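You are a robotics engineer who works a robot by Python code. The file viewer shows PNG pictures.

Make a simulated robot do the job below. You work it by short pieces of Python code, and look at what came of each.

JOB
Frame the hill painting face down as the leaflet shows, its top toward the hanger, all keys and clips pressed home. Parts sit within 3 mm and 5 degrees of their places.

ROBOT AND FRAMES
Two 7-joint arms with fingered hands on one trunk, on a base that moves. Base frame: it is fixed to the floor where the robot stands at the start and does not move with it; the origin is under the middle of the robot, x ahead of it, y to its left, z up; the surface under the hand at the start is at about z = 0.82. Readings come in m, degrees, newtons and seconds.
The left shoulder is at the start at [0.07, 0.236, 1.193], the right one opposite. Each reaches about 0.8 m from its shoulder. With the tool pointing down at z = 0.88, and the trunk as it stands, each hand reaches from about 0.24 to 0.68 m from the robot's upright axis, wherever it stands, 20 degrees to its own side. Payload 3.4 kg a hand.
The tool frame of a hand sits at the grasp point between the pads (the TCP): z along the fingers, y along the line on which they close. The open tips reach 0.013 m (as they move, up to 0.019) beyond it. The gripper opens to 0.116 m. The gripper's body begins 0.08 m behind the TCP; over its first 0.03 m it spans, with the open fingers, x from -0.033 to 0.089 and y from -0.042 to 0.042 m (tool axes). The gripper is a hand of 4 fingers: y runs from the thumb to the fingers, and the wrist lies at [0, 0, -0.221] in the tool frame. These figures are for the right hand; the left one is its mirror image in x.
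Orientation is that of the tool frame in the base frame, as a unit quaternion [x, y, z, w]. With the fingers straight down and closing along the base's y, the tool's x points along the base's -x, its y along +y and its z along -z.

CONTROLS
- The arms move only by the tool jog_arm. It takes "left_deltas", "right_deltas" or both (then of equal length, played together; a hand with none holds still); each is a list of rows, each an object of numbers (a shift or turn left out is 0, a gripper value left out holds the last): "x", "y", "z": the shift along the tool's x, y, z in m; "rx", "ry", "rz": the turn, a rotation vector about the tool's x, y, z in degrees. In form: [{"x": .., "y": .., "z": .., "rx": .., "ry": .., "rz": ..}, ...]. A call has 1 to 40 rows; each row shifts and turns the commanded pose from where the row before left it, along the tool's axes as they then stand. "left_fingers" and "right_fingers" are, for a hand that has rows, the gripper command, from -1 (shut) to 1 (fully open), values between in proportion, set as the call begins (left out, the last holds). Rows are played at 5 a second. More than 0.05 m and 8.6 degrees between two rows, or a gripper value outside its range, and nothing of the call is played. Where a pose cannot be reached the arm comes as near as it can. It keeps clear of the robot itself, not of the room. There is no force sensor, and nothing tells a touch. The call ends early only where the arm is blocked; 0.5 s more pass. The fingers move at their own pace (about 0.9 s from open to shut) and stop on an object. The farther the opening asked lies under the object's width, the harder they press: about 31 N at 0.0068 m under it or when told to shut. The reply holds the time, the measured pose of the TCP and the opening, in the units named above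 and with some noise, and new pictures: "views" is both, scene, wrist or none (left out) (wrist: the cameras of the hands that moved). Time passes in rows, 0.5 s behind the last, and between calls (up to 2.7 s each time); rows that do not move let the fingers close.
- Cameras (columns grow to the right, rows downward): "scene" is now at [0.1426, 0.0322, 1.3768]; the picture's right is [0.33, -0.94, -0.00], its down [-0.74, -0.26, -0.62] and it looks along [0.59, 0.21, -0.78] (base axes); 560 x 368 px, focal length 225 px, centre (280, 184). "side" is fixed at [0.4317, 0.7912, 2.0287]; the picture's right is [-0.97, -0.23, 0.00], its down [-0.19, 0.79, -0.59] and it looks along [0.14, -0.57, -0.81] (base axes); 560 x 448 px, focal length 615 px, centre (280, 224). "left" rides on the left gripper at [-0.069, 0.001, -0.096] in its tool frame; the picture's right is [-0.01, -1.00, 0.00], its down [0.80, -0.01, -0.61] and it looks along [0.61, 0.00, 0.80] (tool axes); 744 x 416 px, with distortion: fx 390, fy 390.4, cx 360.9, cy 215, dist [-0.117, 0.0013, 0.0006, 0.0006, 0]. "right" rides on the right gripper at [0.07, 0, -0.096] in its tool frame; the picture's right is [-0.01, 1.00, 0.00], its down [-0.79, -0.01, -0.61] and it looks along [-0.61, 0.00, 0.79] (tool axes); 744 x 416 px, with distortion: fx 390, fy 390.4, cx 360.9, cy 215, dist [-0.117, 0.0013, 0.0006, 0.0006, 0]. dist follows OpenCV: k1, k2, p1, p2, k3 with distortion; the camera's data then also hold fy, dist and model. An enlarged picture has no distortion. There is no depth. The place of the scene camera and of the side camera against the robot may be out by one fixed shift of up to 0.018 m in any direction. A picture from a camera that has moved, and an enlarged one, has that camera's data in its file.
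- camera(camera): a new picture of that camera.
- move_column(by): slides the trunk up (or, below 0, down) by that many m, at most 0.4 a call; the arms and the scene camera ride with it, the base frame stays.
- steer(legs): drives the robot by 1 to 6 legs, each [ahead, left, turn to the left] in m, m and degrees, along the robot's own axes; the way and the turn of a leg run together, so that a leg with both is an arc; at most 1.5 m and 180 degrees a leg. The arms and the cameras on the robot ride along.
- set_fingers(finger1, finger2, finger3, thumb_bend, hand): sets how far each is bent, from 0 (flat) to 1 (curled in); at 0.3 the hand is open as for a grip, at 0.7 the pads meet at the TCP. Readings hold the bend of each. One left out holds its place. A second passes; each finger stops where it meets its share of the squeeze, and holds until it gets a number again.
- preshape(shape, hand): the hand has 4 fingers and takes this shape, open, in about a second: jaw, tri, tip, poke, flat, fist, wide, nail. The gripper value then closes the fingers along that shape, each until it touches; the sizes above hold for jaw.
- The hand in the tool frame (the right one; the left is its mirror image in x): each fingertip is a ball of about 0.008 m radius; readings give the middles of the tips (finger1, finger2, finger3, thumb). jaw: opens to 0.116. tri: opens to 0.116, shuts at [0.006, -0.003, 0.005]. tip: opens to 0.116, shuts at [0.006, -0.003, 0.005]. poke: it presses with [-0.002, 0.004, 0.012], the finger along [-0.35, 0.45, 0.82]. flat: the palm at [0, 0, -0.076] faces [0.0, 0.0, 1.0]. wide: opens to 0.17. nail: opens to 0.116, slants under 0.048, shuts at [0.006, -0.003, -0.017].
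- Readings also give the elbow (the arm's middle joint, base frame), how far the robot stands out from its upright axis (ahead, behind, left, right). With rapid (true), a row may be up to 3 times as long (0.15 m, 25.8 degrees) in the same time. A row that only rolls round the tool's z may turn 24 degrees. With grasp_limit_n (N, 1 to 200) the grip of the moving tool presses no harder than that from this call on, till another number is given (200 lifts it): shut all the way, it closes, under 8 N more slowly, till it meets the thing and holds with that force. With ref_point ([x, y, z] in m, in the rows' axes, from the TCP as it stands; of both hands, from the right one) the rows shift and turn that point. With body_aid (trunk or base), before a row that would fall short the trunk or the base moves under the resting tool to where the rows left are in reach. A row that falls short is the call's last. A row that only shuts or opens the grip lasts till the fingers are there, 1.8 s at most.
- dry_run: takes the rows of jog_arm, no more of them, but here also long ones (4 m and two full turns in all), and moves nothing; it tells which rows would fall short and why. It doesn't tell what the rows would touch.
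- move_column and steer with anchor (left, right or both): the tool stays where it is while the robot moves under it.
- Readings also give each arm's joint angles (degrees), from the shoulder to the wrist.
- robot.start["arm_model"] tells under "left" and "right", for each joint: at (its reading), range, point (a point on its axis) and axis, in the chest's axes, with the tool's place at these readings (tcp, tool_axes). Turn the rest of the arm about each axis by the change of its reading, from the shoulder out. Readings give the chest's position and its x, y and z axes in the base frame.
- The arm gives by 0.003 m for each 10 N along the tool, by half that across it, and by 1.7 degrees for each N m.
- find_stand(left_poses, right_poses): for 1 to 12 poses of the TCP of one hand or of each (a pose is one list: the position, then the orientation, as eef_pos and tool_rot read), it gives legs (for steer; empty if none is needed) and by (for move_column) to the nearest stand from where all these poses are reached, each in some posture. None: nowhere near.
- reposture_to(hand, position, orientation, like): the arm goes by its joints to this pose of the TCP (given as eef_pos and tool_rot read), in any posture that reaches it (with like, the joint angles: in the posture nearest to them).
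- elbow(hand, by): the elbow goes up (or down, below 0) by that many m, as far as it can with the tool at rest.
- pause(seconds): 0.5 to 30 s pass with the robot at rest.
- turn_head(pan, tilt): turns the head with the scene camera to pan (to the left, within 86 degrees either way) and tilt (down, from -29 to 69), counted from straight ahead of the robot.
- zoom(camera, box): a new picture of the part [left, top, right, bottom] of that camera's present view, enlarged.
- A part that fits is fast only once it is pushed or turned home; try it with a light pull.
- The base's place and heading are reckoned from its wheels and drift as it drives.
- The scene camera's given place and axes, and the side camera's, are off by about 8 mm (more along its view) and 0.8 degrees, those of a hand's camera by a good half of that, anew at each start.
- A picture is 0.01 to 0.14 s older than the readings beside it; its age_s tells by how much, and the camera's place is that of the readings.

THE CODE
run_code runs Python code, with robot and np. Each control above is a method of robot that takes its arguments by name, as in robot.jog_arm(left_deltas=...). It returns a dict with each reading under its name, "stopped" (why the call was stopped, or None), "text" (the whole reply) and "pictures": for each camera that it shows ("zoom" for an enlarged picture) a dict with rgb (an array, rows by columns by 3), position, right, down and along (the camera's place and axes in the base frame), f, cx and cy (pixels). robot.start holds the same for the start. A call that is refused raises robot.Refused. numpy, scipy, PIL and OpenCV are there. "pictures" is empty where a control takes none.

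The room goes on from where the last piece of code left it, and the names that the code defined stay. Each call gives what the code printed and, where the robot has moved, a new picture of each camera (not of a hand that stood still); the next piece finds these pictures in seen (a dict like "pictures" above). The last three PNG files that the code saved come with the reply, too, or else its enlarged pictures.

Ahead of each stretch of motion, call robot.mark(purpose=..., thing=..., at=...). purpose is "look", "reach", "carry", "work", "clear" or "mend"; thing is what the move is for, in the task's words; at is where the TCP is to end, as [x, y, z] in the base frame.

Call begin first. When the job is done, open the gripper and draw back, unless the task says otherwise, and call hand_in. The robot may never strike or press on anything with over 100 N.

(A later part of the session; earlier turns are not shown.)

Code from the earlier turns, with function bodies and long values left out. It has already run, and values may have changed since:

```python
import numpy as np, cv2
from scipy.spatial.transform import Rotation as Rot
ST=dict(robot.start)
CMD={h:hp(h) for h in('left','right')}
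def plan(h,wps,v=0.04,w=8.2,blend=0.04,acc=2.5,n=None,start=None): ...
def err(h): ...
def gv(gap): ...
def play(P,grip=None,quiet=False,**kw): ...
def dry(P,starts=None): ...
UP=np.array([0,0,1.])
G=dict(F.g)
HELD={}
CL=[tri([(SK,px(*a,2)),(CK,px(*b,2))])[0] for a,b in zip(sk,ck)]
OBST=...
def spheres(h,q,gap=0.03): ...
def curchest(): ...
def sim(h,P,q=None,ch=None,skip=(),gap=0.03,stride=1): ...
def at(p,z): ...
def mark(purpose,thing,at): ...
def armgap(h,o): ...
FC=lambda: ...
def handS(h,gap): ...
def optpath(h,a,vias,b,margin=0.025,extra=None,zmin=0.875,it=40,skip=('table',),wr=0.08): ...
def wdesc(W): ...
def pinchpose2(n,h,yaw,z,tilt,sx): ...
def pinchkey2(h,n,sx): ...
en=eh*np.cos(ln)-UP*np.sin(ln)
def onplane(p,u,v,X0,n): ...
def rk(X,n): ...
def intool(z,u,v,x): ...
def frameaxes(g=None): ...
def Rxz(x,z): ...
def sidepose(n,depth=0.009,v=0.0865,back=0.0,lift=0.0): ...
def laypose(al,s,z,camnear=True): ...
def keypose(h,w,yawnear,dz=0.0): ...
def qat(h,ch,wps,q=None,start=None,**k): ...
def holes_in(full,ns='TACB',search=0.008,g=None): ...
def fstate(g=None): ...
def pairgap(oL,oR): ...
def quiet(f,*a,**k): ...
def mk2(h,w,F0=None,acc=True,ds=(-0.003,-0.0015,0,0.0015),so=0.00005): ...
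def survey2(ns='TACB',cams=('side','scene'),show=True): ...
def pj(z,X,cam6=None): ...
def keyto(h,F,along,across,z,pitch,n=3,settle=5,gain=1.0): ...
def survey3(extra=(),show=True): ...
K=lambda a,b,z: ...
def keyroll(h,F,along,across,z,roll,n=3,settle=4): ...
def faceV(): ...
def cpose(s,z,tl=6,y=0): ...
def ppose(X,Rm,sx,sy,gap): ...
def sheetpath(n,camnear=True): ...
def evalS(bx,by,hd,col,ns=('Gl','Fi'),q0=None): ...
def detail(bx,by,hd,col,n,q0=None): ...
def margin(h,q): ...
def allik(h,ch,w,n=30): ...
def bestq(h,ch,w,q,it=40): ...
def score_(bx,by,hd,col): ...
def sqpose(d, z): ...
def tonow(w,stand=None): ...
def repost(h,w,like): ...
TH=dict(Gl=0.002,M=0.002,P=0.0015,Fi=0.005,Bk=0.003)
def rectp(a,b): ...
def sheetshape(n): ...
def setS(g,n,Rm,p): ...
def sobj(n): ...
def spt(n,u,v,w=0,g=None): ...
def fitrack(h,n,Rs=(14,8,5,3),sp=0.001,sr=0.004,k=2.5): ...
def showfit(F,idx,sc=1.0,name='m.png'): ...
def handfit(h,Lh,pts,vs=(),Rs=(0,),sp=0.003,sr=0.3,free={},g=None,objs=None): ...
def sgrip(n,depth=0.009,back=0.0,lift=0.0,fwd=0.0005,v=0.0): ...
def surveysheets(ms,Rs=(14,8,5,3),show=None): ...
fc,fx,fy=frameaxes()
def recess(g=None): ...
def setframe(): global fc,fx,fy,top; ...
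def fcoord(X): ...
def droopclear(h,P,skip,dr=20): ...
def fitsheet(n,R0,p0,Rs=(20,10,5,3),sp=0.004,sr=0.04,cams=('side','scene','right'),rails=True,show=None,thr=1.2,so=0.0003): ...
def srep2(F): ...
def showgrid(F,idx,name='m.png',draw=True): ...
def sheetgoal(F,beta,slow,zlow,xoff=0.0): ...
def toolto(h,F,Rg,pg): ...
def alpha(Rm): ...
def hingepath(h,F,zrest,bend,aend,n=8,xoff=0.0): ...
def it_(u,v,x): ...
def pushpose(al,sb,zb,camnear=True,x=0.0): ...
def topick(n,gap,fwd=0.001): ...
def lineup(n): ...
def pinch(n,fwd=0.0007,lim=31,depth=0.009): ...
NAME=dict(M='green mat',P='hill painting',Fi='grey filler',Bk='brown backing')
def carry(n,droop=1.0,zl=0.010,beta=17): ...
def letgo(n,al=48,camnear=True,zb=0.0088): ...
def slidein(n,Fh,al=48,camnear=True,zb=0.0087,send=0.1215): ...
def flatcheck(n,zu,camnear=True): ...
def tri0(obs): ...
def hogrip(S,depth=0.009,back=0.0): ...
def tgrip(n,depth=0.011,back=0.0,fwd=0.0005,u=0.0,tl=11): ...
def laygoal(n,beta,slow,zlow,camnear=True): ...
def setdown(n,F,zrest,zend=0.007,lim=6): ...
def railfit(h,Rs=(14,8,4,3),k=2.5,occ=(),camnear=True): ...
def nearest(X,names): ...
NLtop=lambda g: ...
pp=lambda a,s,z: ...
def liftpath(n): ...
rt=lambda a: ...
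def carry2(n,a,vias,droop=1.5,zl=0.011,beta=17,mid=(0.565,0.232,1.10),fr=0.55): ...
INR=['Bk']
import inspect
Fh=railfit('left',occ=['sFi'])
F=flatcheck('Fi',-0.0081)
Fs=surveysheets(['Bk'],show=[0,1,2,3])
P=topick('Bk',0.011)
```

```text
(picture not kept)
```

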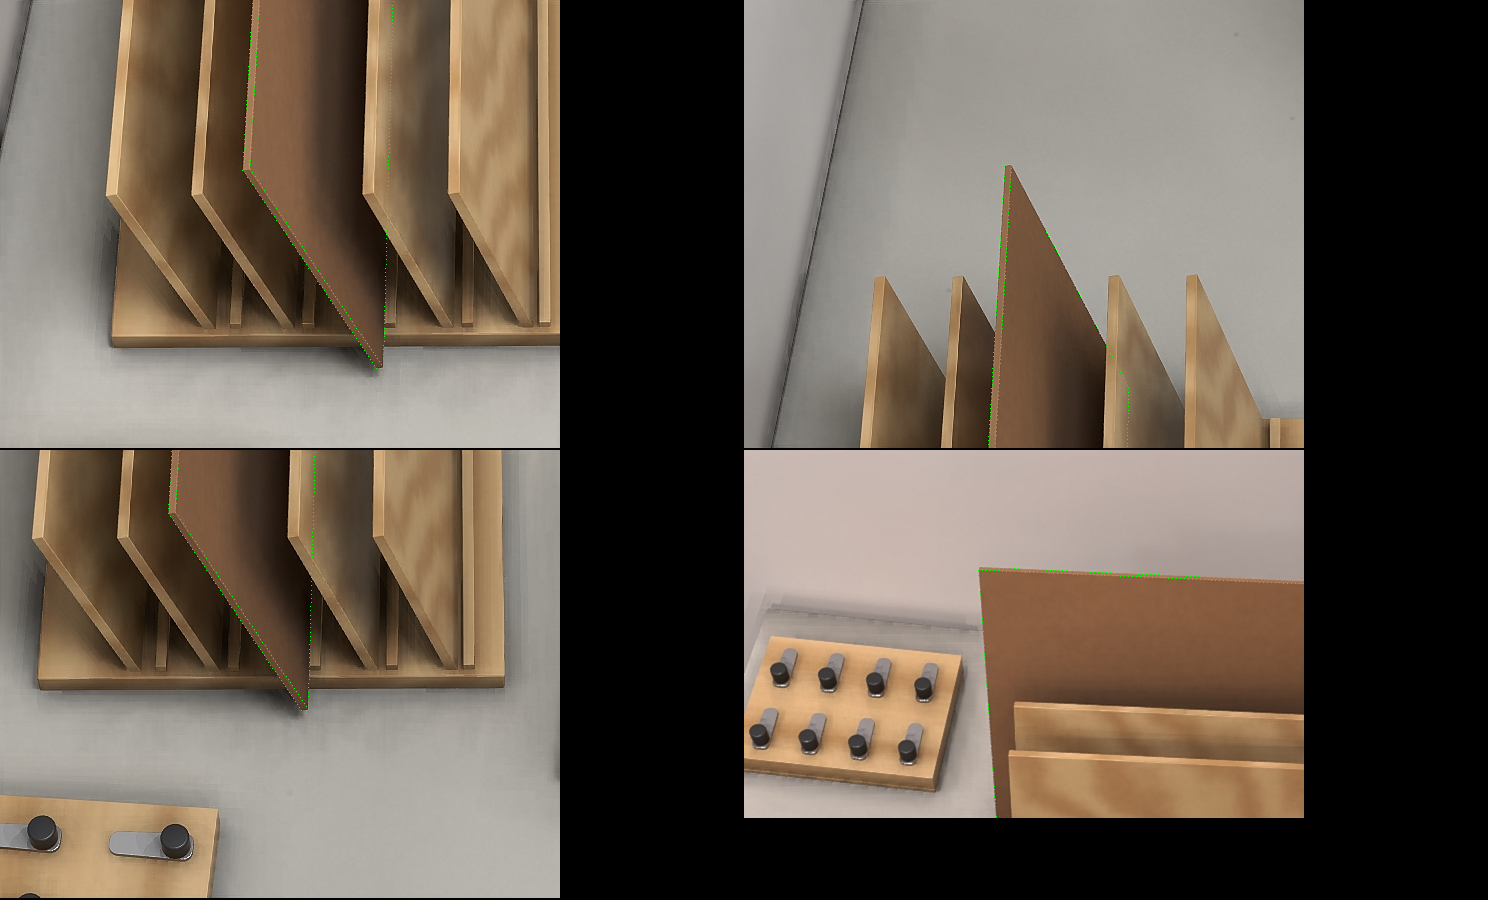

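```python
print(OBST.keys()); 
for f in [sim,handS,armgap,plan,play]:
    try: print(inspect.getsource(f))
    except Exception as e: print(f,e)
print(handS('left',0.0).round(3))
```

```text
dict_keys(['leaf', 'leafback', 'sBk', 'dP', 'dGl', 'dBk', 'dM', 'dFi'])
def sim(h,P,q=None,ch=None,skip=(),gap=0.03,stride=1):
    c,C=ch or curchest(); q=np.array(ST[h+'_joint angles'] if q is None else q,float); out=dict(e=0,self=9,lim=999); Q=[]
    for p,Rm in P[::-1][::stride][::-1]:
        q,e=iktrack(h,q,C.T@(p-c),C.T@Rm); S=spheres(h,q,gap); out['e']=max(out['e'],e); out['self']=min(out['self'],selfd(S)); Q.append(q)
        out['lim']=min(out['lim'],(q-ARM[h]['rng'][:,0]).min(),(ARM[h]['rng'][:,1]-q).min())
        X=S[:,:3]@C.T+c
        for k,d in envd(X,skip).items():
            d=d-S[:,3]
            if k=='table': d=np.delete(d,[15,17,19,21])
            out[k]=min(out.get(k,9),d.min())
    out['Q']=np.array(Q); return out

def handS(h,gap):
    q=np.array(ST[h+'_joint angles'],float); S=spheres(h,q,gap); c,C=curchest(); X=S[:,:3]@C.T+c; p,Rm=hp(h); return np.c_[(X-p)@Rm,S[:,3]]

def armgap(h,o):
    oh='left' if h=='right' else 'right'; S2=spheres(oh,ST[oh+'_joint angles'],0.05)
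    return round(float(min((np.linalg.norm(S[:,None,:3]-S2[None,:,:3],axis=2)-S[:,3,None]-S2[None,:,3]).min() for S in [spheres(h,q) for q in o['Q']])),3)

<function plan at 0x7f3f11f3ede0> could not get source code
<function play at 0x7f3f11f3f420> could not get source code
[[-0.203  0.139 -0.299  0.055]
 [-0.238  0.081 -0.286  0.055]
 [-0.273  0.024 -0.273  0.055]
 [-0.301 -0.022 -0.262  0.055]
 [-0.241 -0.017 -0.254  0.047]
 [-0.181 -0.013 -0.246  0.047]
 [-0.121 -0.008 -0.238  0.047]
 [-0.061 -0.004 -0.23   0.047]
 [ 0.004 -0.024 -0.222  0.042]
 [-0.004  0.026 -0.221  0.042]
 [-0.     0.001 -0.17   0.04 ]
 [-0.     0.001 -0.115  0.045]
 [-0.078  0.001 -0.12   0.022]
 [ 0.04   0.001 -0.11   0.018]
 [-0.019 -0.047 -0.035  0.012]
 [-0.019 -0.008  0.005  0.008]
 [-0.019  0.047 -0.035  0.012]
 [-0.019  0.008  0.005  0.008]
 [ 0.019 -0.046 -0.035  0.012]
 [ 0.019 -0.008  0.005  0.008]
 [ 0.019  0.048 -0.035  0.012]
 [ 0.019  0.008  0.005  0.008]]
at 441 s; pictures: none, as the robot has not moved
```

```python
print(OBST['dP'])
o=sim('left',P,gap=0.002); c,C=curchest()
def clipgap(h,Q,ch=None,gap=0.002):
    c,C=ch or curchest(); best=(9,)
    for i,q in enumerate(Q):
        S=spheres(h,q,gap); X=S[:,:3]@C.T+c
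        for k in np.array(CL).reshape(-1,np.array(CL).shape[-1]):
            d=np.linalg.norm(X-at(np.r_[k[:2],0],0.843),axis=1)-S[:,3]-0.008
            if d.min()<best[0]: best=(round(d.min(),4),i,int(d.argmin()))
    return best
print(CL)
print(clipgap('left',o['Q'])); print(np.array([p for p,_ in P]).round(3))
```

```text
(array([0.625 , 0.0975, 0.8917]), array([[-0.2436,  0.2313,  0.9419],
       [ 0.9699,  0.0581,  0.2366],
       [ 0.    ,  0.9711, -0.2385]]), array([0.099 , 0.0615, 0.002 ]))
[array([0.7319, 0.306 , 0.8486]), array([0.7263, 0.3394, 0.8483]), array([0.7206, 0.373 , 0.8485]), array([0.7148, 0.4065, 0.8488]), array([0.6777, 0.2968, 0.8485]), array([0.6721, 0.3303, 0.8485]), array([0.6663, 0.3637, 0.8485]), array([0.6606, 0.3973, 0.8487])]
(np.float64(0.025), 17, 20)
[[0.416 0.181 0.871]
 [0.421 0.193 0.89 ]
 [0.434 0.205 0.903]
 [0.447 0.213 0.906]
 [0.46  0.22  0.91 ]
 [0.473 0.228 0.913]
 [0.485 0.236 0.916]
 [0.498 0.243 0.92 ]
 [0.511 0.251 0.923]
 [0.524 0.258 0.926]
 [0.539 0.261 0.927]
 [0.555 0.263 0.926]
 [0.572 0.265 0.926]
 [0.588 0.267 0.926]
 [0.604 0.269 0.925]
 [0.62  0.27  0.925]
 [0.643 0.266 0.921]
 [0.658 0.251 0.917]
 [0.66  0.243 0.917]]
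at 441 s; pictures: none, as the robot has not moved
```

```python
mark('reach',NAME['Bk'],sgrip('Bk')[0].tolist())
play({'left':P},{'left':gv(0.011)},quiet=True); print(err('left'),ST['left_fingertips'],ST['time_s'])
Ll,za,zb_=lineup('Bk')
```

```text
(array([-0.2318, -0.1394,  1.6657]), array([-0.2082, -0.5342, -0.1448])) [[-0.0187, 0.0138, 0.005], [0.0187, 0.0132, 0.0039], [0.0191, -0.0132, 0.0046], [-0.0187, -0.0144, 0.005]] 445.2
at 445 s; pictures: scene, left, side, t.png, m.png
```

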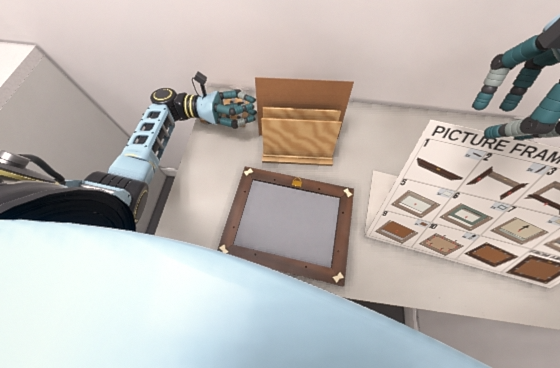

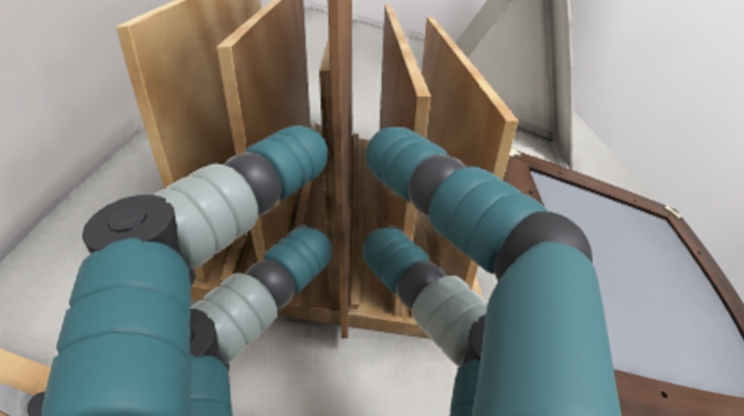

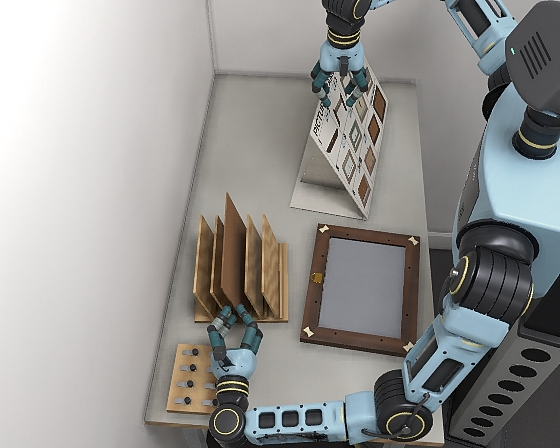

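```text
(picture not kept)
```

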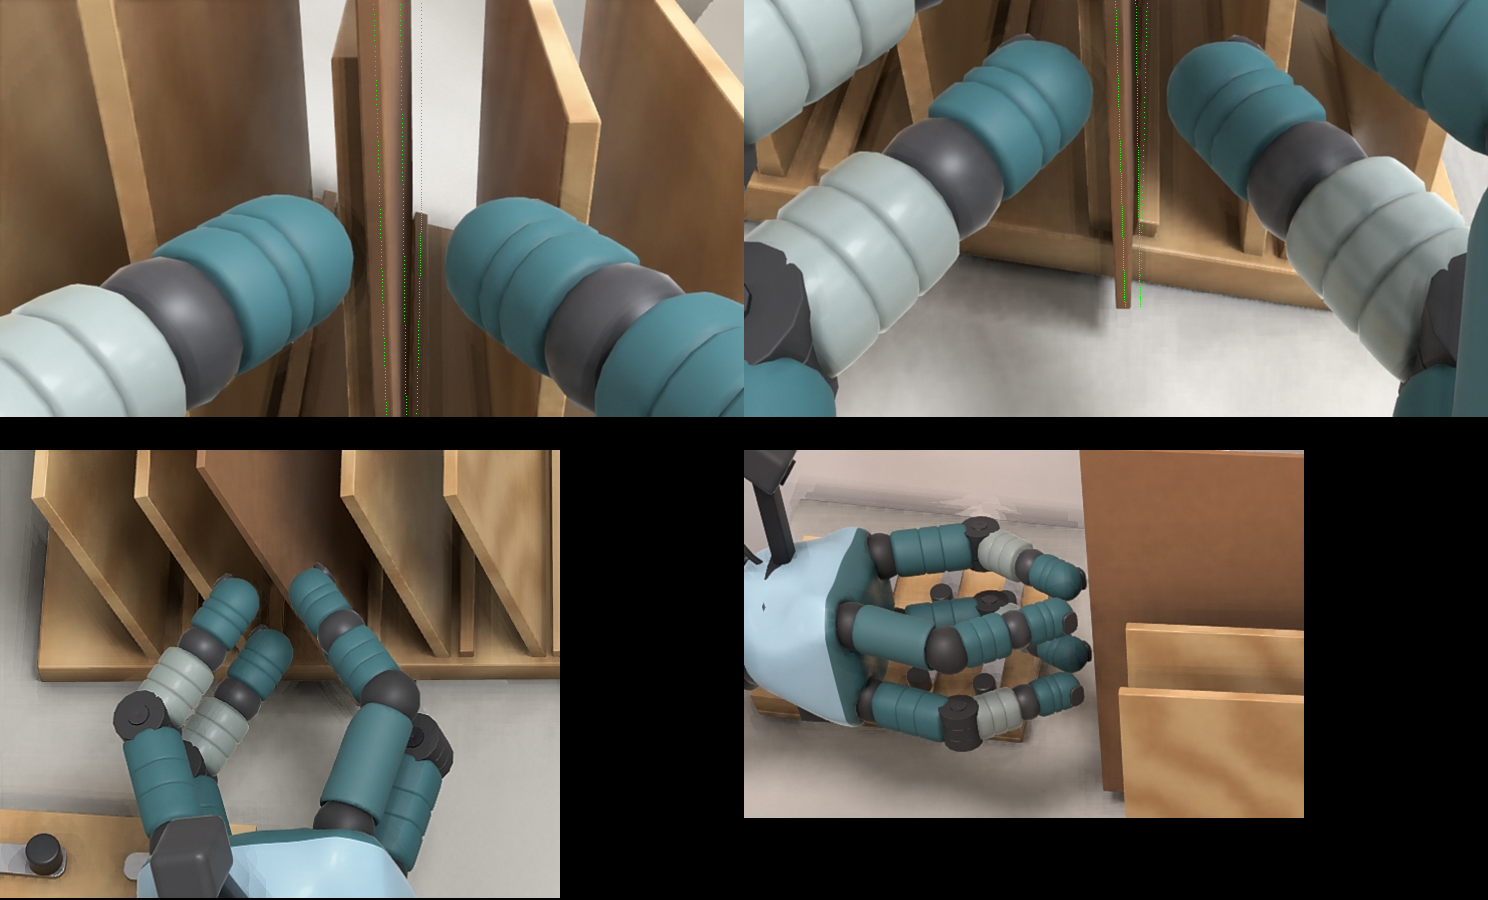

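```python
print(en,Ll['right'])
CMD['left']=(CMD['left'][0]-en*0.0017,CMD['left'][1])
pinch('Bk',lim=28)
```

```text
[ 0.9419  0.2366 -0.2385] [-0.9393 -0.2294  0.255 ]
(array([ 1.5759, -1.8089,  0.233 ]), array([-0.2082, -0.5342, -0.1448]))
(array([ 2.3661, -2.8166,  1.133 ]), array([-0.2059, -0.3048,  0.0769])) [[-0.0195, 0.0069, 0.0037], [0.0191, 0.0076, 0.0045], [0.0189, -0.0047, 0.0039], [-0.0197, -0.0058, 0.0034]] 447.7
(array([3.1302, 0.0131, 2.1447]), array([-0.2071, -0.4195, -0.0339])) [[-0.0195, 0.0069, 0.0037], [0.0191, 0.0076, 0.0045], [0.0189, -0.0047, 0.0039], [-0.0197, -0.0058, 0.0034]] 449.2
at 449 s; pictures: scene, left, side, t.png, m.png
```

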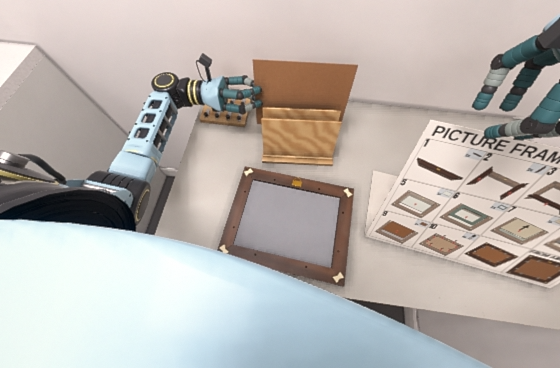

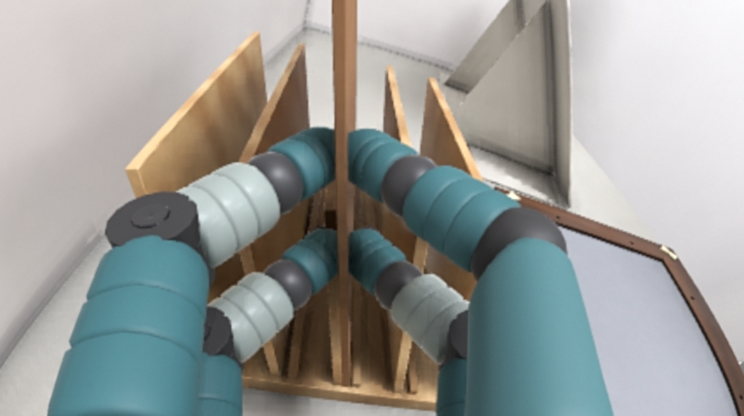

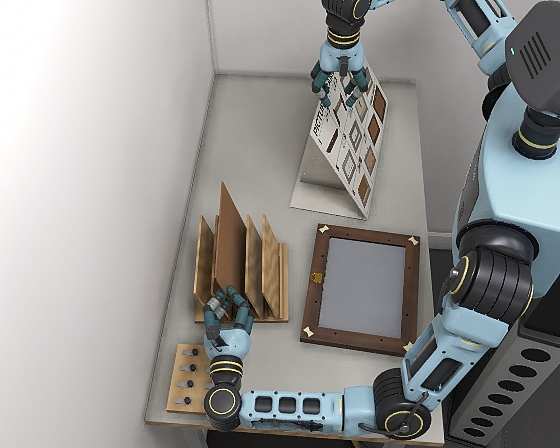

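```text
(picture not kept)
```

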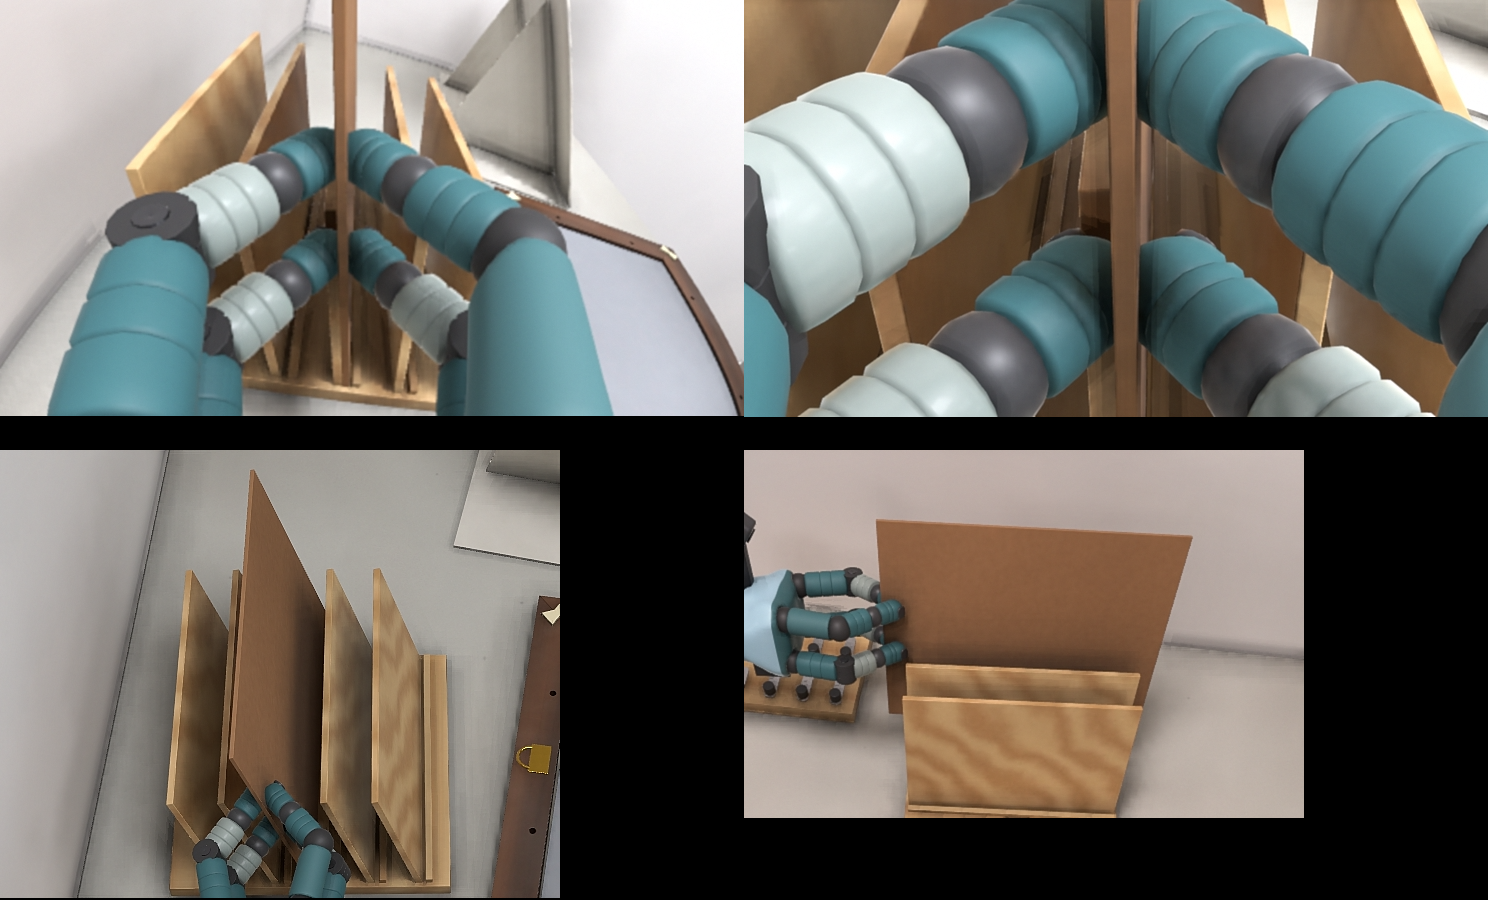

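```python
P,goal=carry('Bk',droop=2.0,zl=0.012)
print(np.array([p for p,_ in P]).round(3)[[0,4,8,12,-1]])
```

```text
21 {'dP': 0.059, 'dGl': 0.026, 'dBk': -0.002, 'dM': 0.031, 'table': 0.022} (0.138, 0.076) ({'e': 0.0, 'lim': 2.628, 'dP': 0.038, 'dGl': 0.01, 'dBk': 0.0, 'dM': 0.02, 'dFi': 0.041, 'wall': 0.06, 'table': 0.05}, [-32.0, 1.0, 36.0, 120.0, 94.0, -112.0, -92.0]) every row is in reach
[[0.675 0.226 0.963]
 [0.702 0.234 1.091]
 [0.594 0.244 1.108]
 [0.513 0.24  1.065]
 [0.411 0.222 0.92 ]]
at 449 s; pictures: scene, side
```

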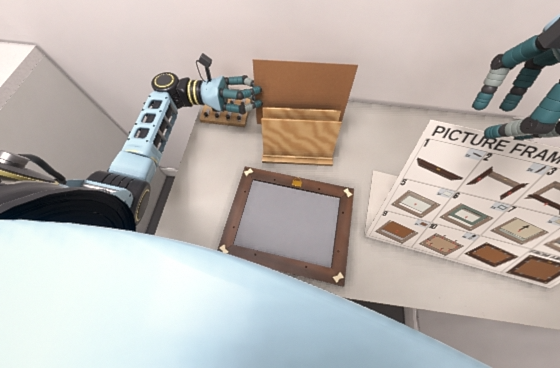

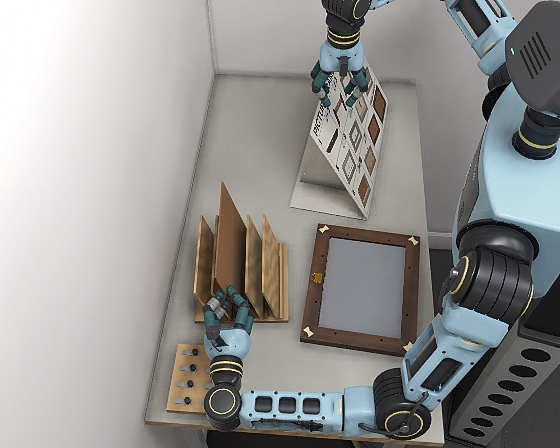

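```python
play({'left':P},quiet=True); print(err('left'),ST['left_fingertips'],ST['time_s'])
F=fitsheet('Bk',*goal,Rs=(24,12,6,3),sp=0.004,sr=0.04,show=range(12))
```

```text
(array([5.3272, 0.3506, 0.1012]), array([-0.3486, -0.5765, -0.0118])) [[-0.0195, 0.0069, 0.0037], [0.0191, 0.0076, 0.0045], [0.0189, -0.0047, 0.0039], [-0.0197, -0.0058, 0.0034]] 453.8
{'NL': [-83.2, 164.7, 82.7], 'FL': [89.8, 165.3, 86.0], 'NR': [-80.9, -52.4, -1.8], 'FR': [92.1, -51.8, 1.4]} slope 21.3 yaw 0.61 roll 1.07
   [('si', 48, 0.15), ('si', 42, 0.43), ('si', 55, 0.15), ('si', 51, 0.53), ('sc', 43, 1.05), ('sc', 59, 0.79), ('sc', 28, 0.96), ('sc', 45, 1.02), ('ri', 82, 0.59), ('ri', 44, 2.61), ('ri', 30, 1.73), ('ri', 17, 3.76)]
at 454 s; pictures: scene, left, side, t.png, m.png
```

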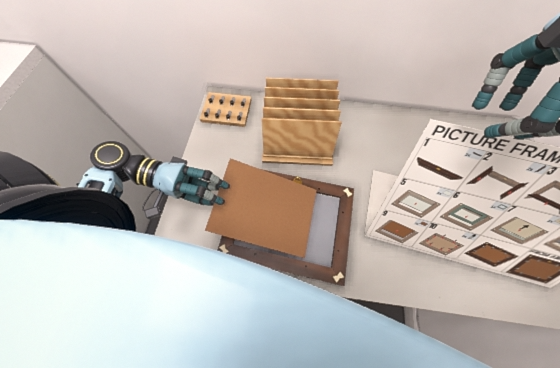

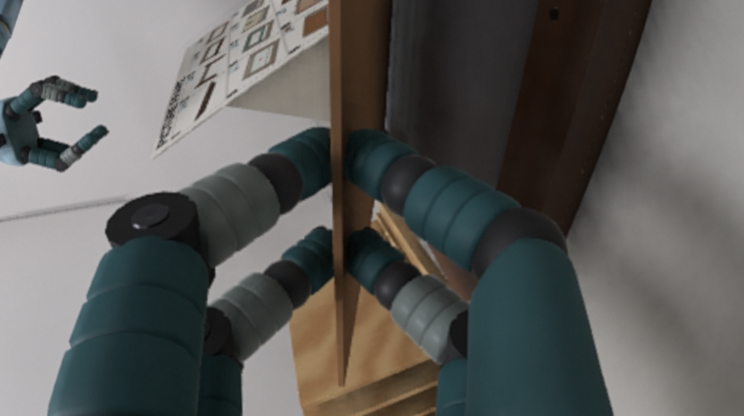

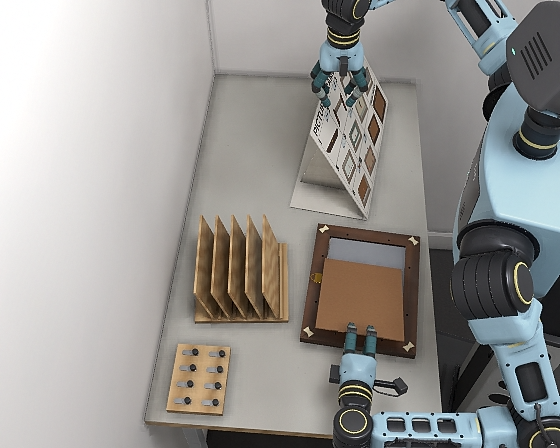

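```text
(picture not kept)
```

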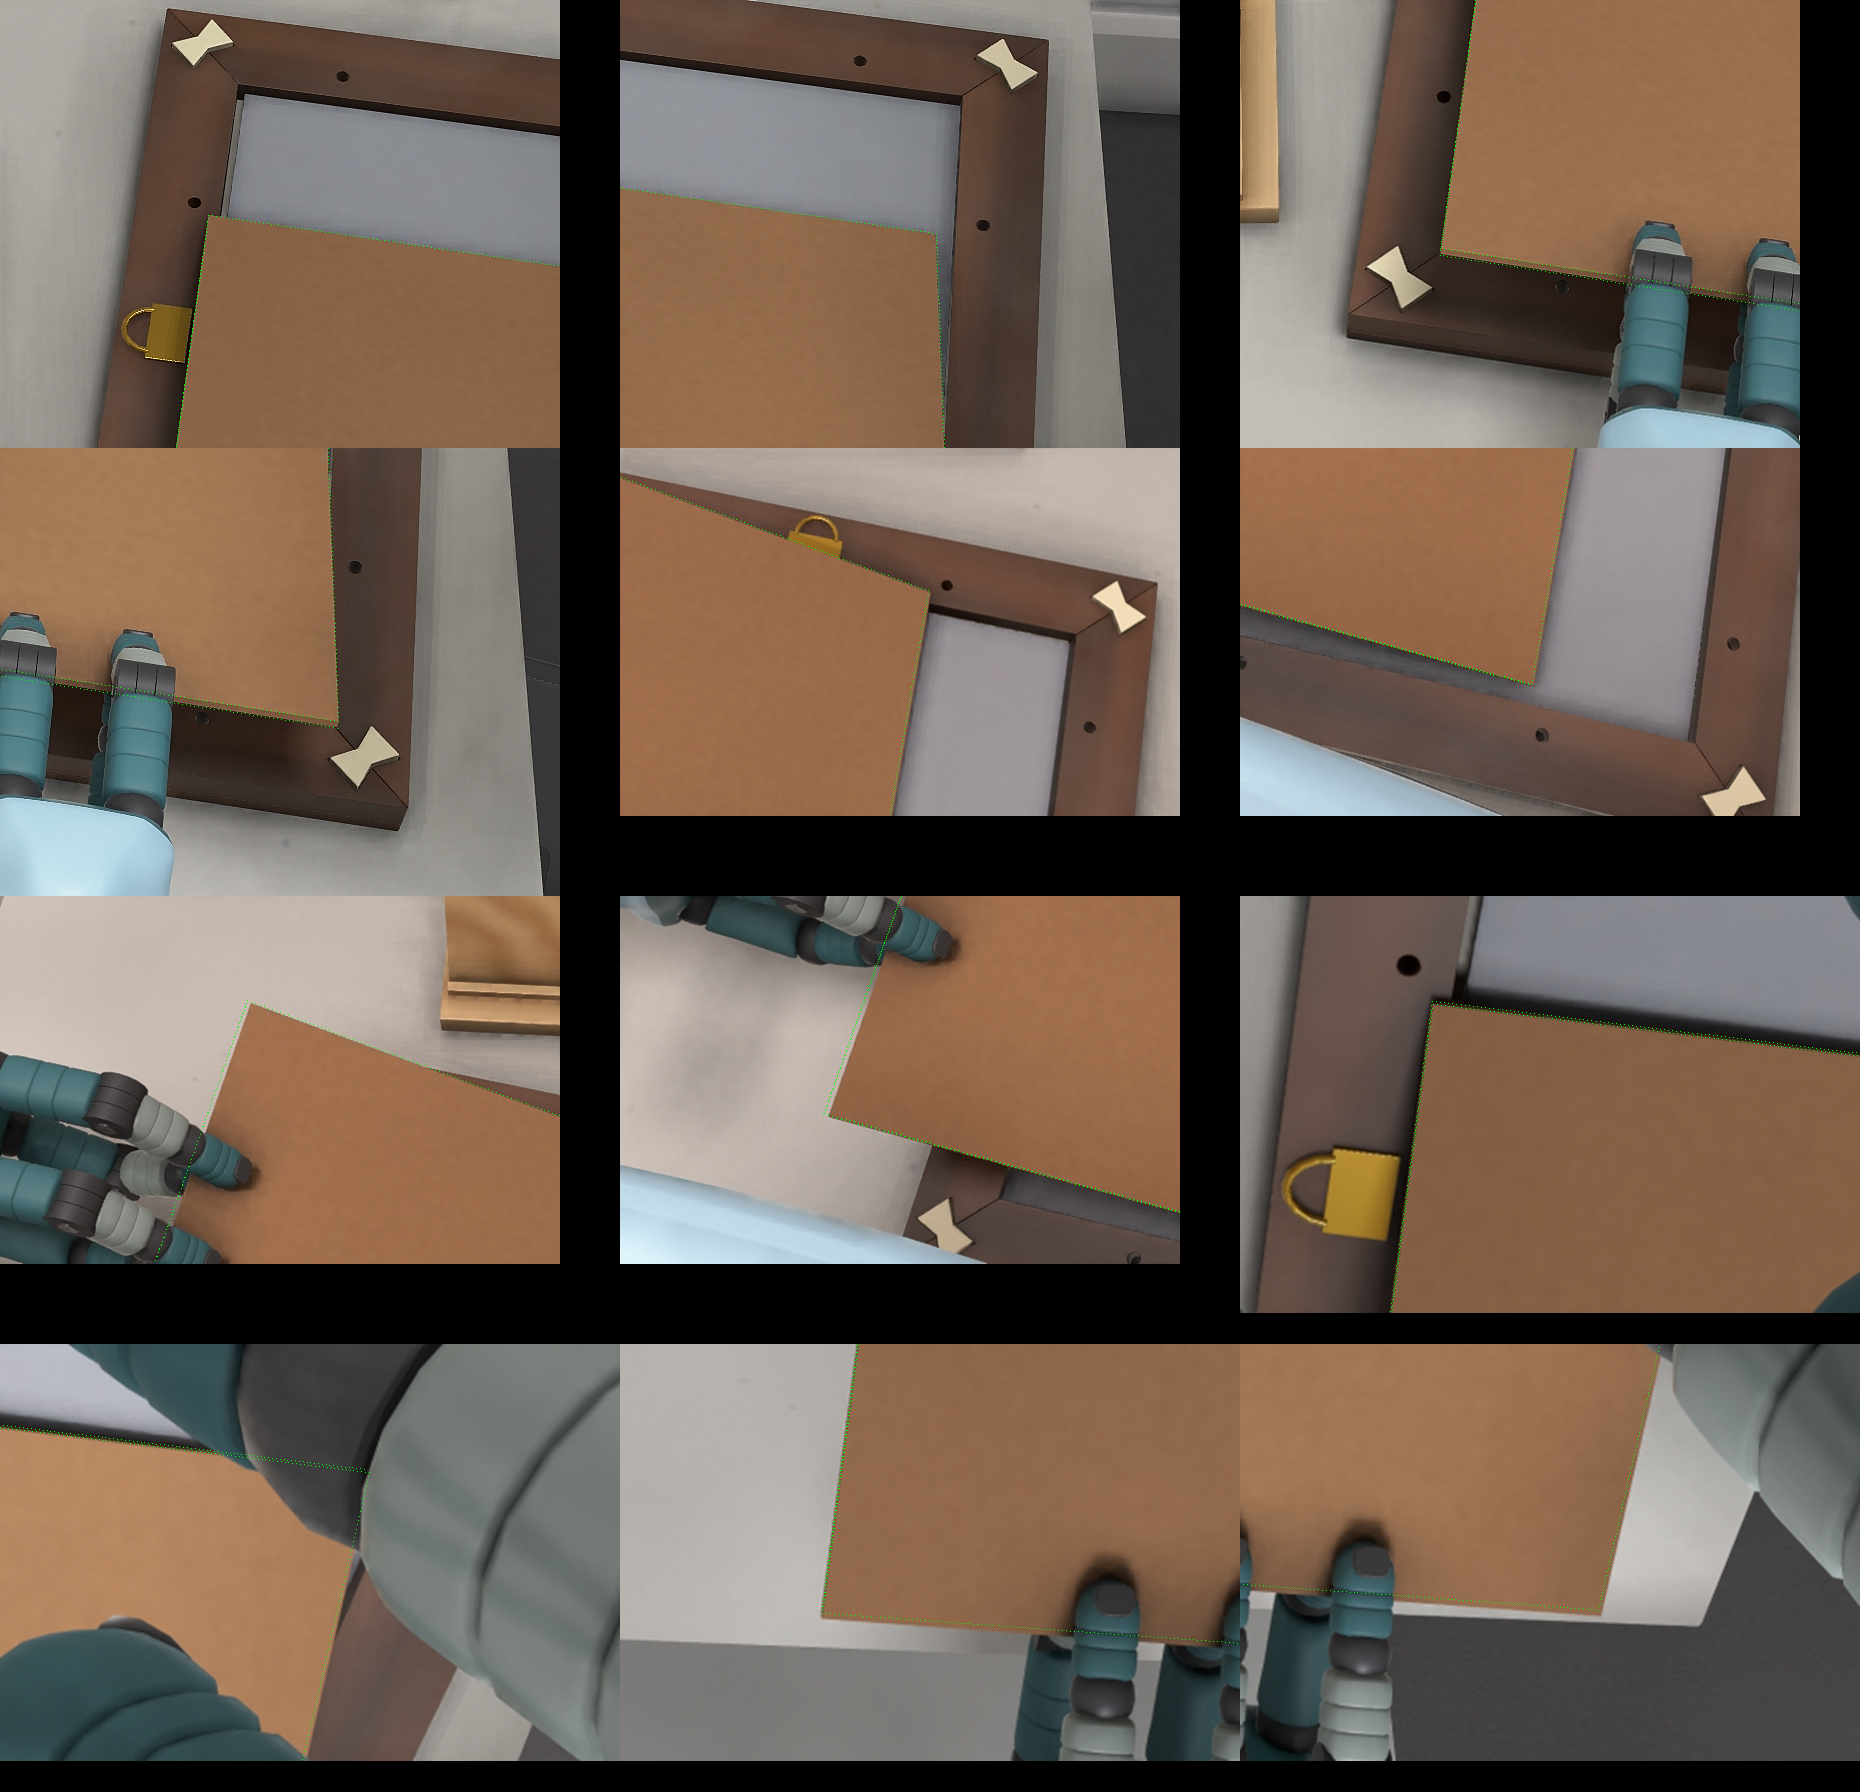

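```python
F0=F
for dz,db in((-0.002,0),(-0.003,-0.6)):
    R0=Rot.from_rotvec(fx*np.radians(db)).as_matrix()@F0.R
    F=fitsheet('Bk',R0,F0.p+UP*dz,Rs=(10,8,5,3,2),sp=0.004,sr=0.04,show=range(12))
```

```text
{'NL': [-83.3, 163.8, 81.1], 'FL': [89.7, 164.4, 84.7], 'NR': [-80.8, -53.4, -3.4], 'FR': [92.2, -52.7, 0.2]} slope 21.3 yaw 0.67 roll 1.17
   [('si', 72, 0.07), ('si', 47, 0.14), ('si', 74, 0.29), ('si', 52, 0.43), ('sc', 44, 0.11), ('sc', 64, 0.23), ('sc', 47, 0.24), ('sc', 66, 0.49), ('ri', 53, 0.28), ('ri', 24, 0.37), ('ri', 29, 1.23), ('ri', 17, 1.72)]
{'NL': [-83.2, 163.7, 80.5], 'FL': [89.7, 164.2, 84.1], 'NR': [-80.8, -53.5, -3.8], 'FR': [92.2, -53.0, -0.2]} slope 21.2 yaw 0.64 roll 1.18
   [('si', 72, 0.12), ('si', 47, 0.15), ('si', 73, 0.11), ('si', 52, 0.51), ('sc', 44, 0.28), ('sc', 64, 0.33), ('sc', 47, 0.43), ('sc', 66, 0.61), ('ri', 53, 0.19), ('ri', 32, 0.33), ('ri', 46, 1.03), ('ri', 30, 0.19)]
at 454 s; pictures: t.png, m.png
```

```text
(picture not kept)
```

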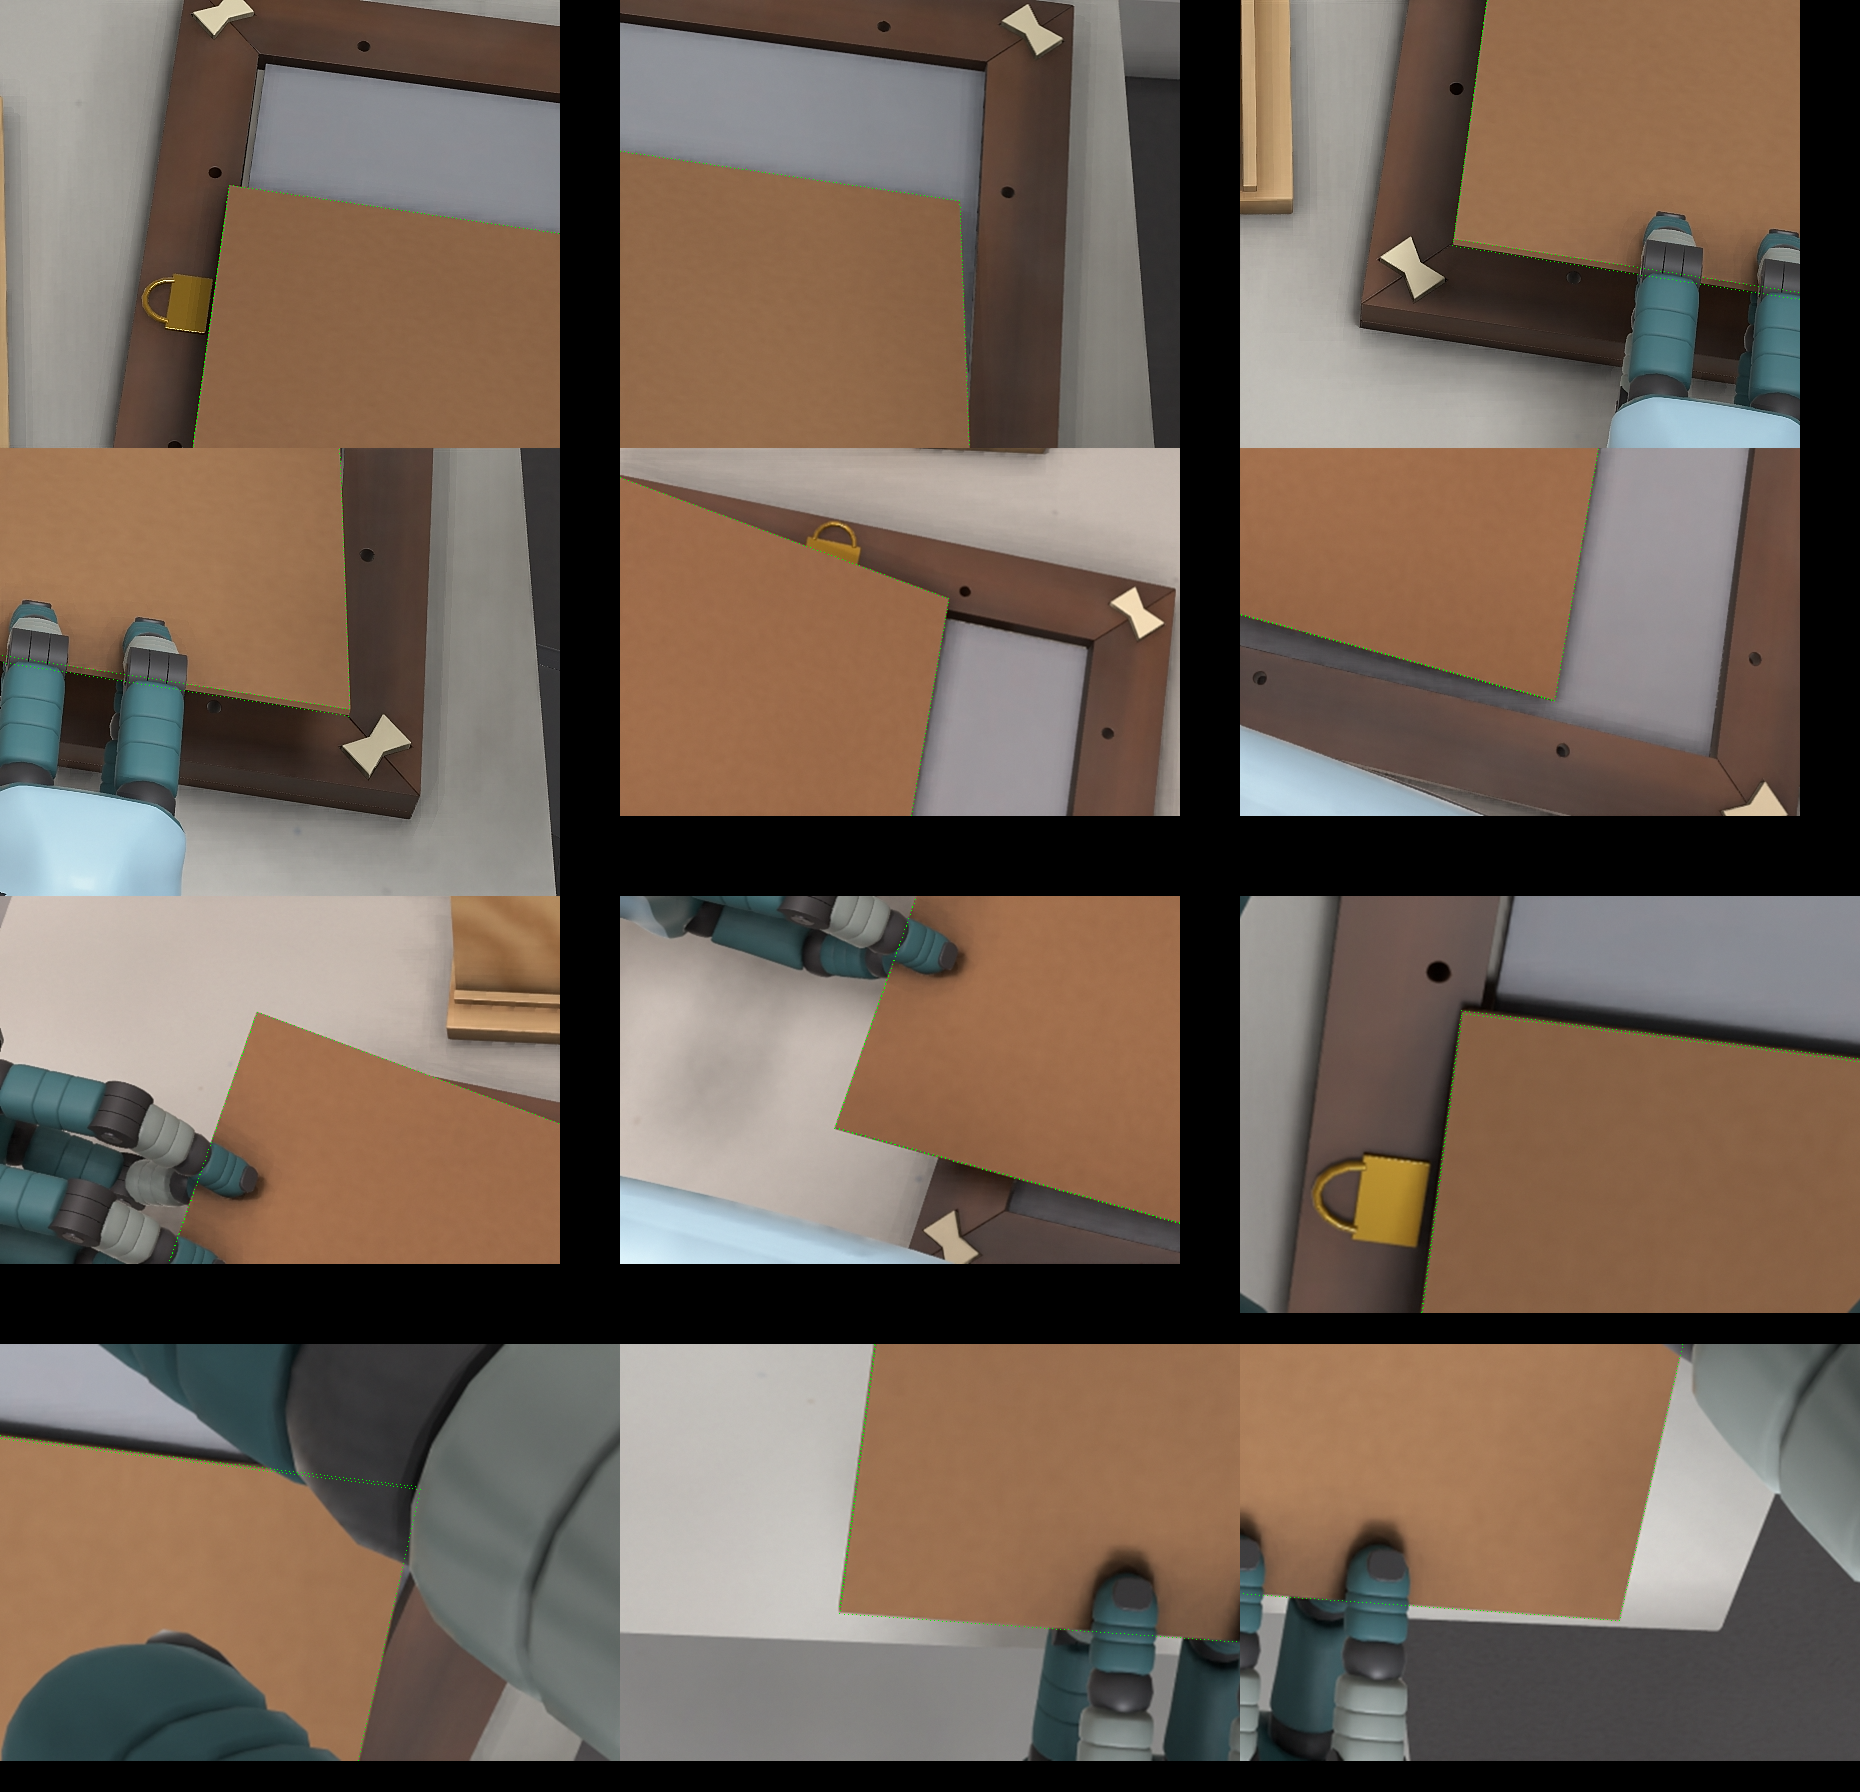

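```python
w1=toolto('left',F,*sheetgoal(F,21.2,-0.055,-0.0025)); goal=sheetgoal(F,21.2,-0.060,-0.0036); w2=toolto('left',F,*goal)
P=plan('left',[w1,w2],v=0.005,blend=0.002); print(len(P),dry({'left':P}),fcoord(CMD['left'][0]),fcoord(w2[0]))
play({'left':P},quiet=True); print(err('left'))
F=fitsheet('Bk',*goal,Rs=(10,6,3,2),sp=0.003,sr=0.02,show=[0,1,2,3,4,5,6,7,8])
```

```text
4 every row is in reach [  0.  157.8  79.4] [ -3.4 150.6  77.7]
(array([ 2.3599,  1.0847, -1.2065]), array([-0.0302, -0.4391, -0.3872]))
{'NL': [-87.4, 158.2, 79.9], 'FL': [85.6, 157.8, 79.6], 'NR': [-88.1, -59.4, -3.2], 'FR': [84.9, -59.9, -3.5]} slope 20.9 yaw -0.19 roll -0.1
   [('si', 49, 0.07), ('si', 48, 0.13), ('si', 55, 0.19), ('si', 52, 0.15), ('sc', 43, 0.15), ('sc', 63, 0.27), ('sc', 48, 0.7), ('sc', 69, 0.89), ('ri', 73, 0.52), ('ri', 24, 0.15), ('ri', 45, 0.65), ('ri', 30, 0.67)]
at 455 s; pictures: scene, left, side, t.png, m.png
```

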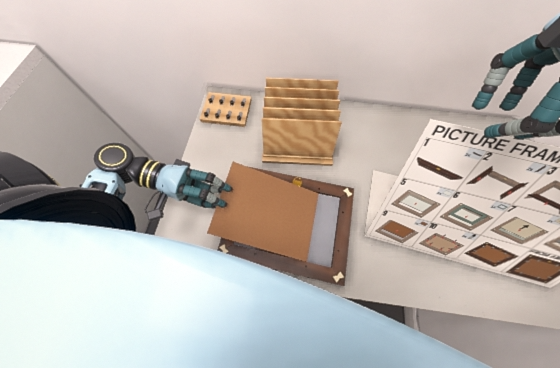

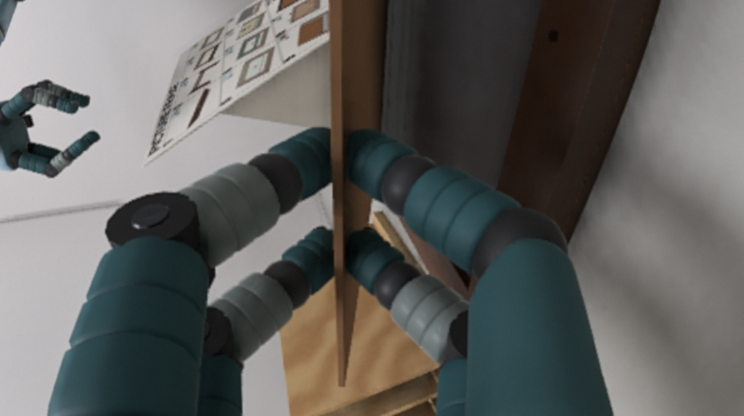

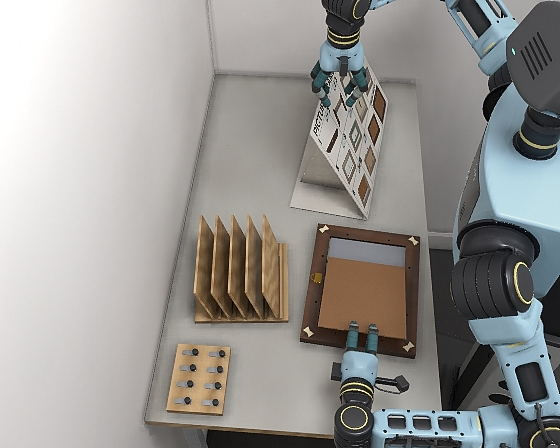

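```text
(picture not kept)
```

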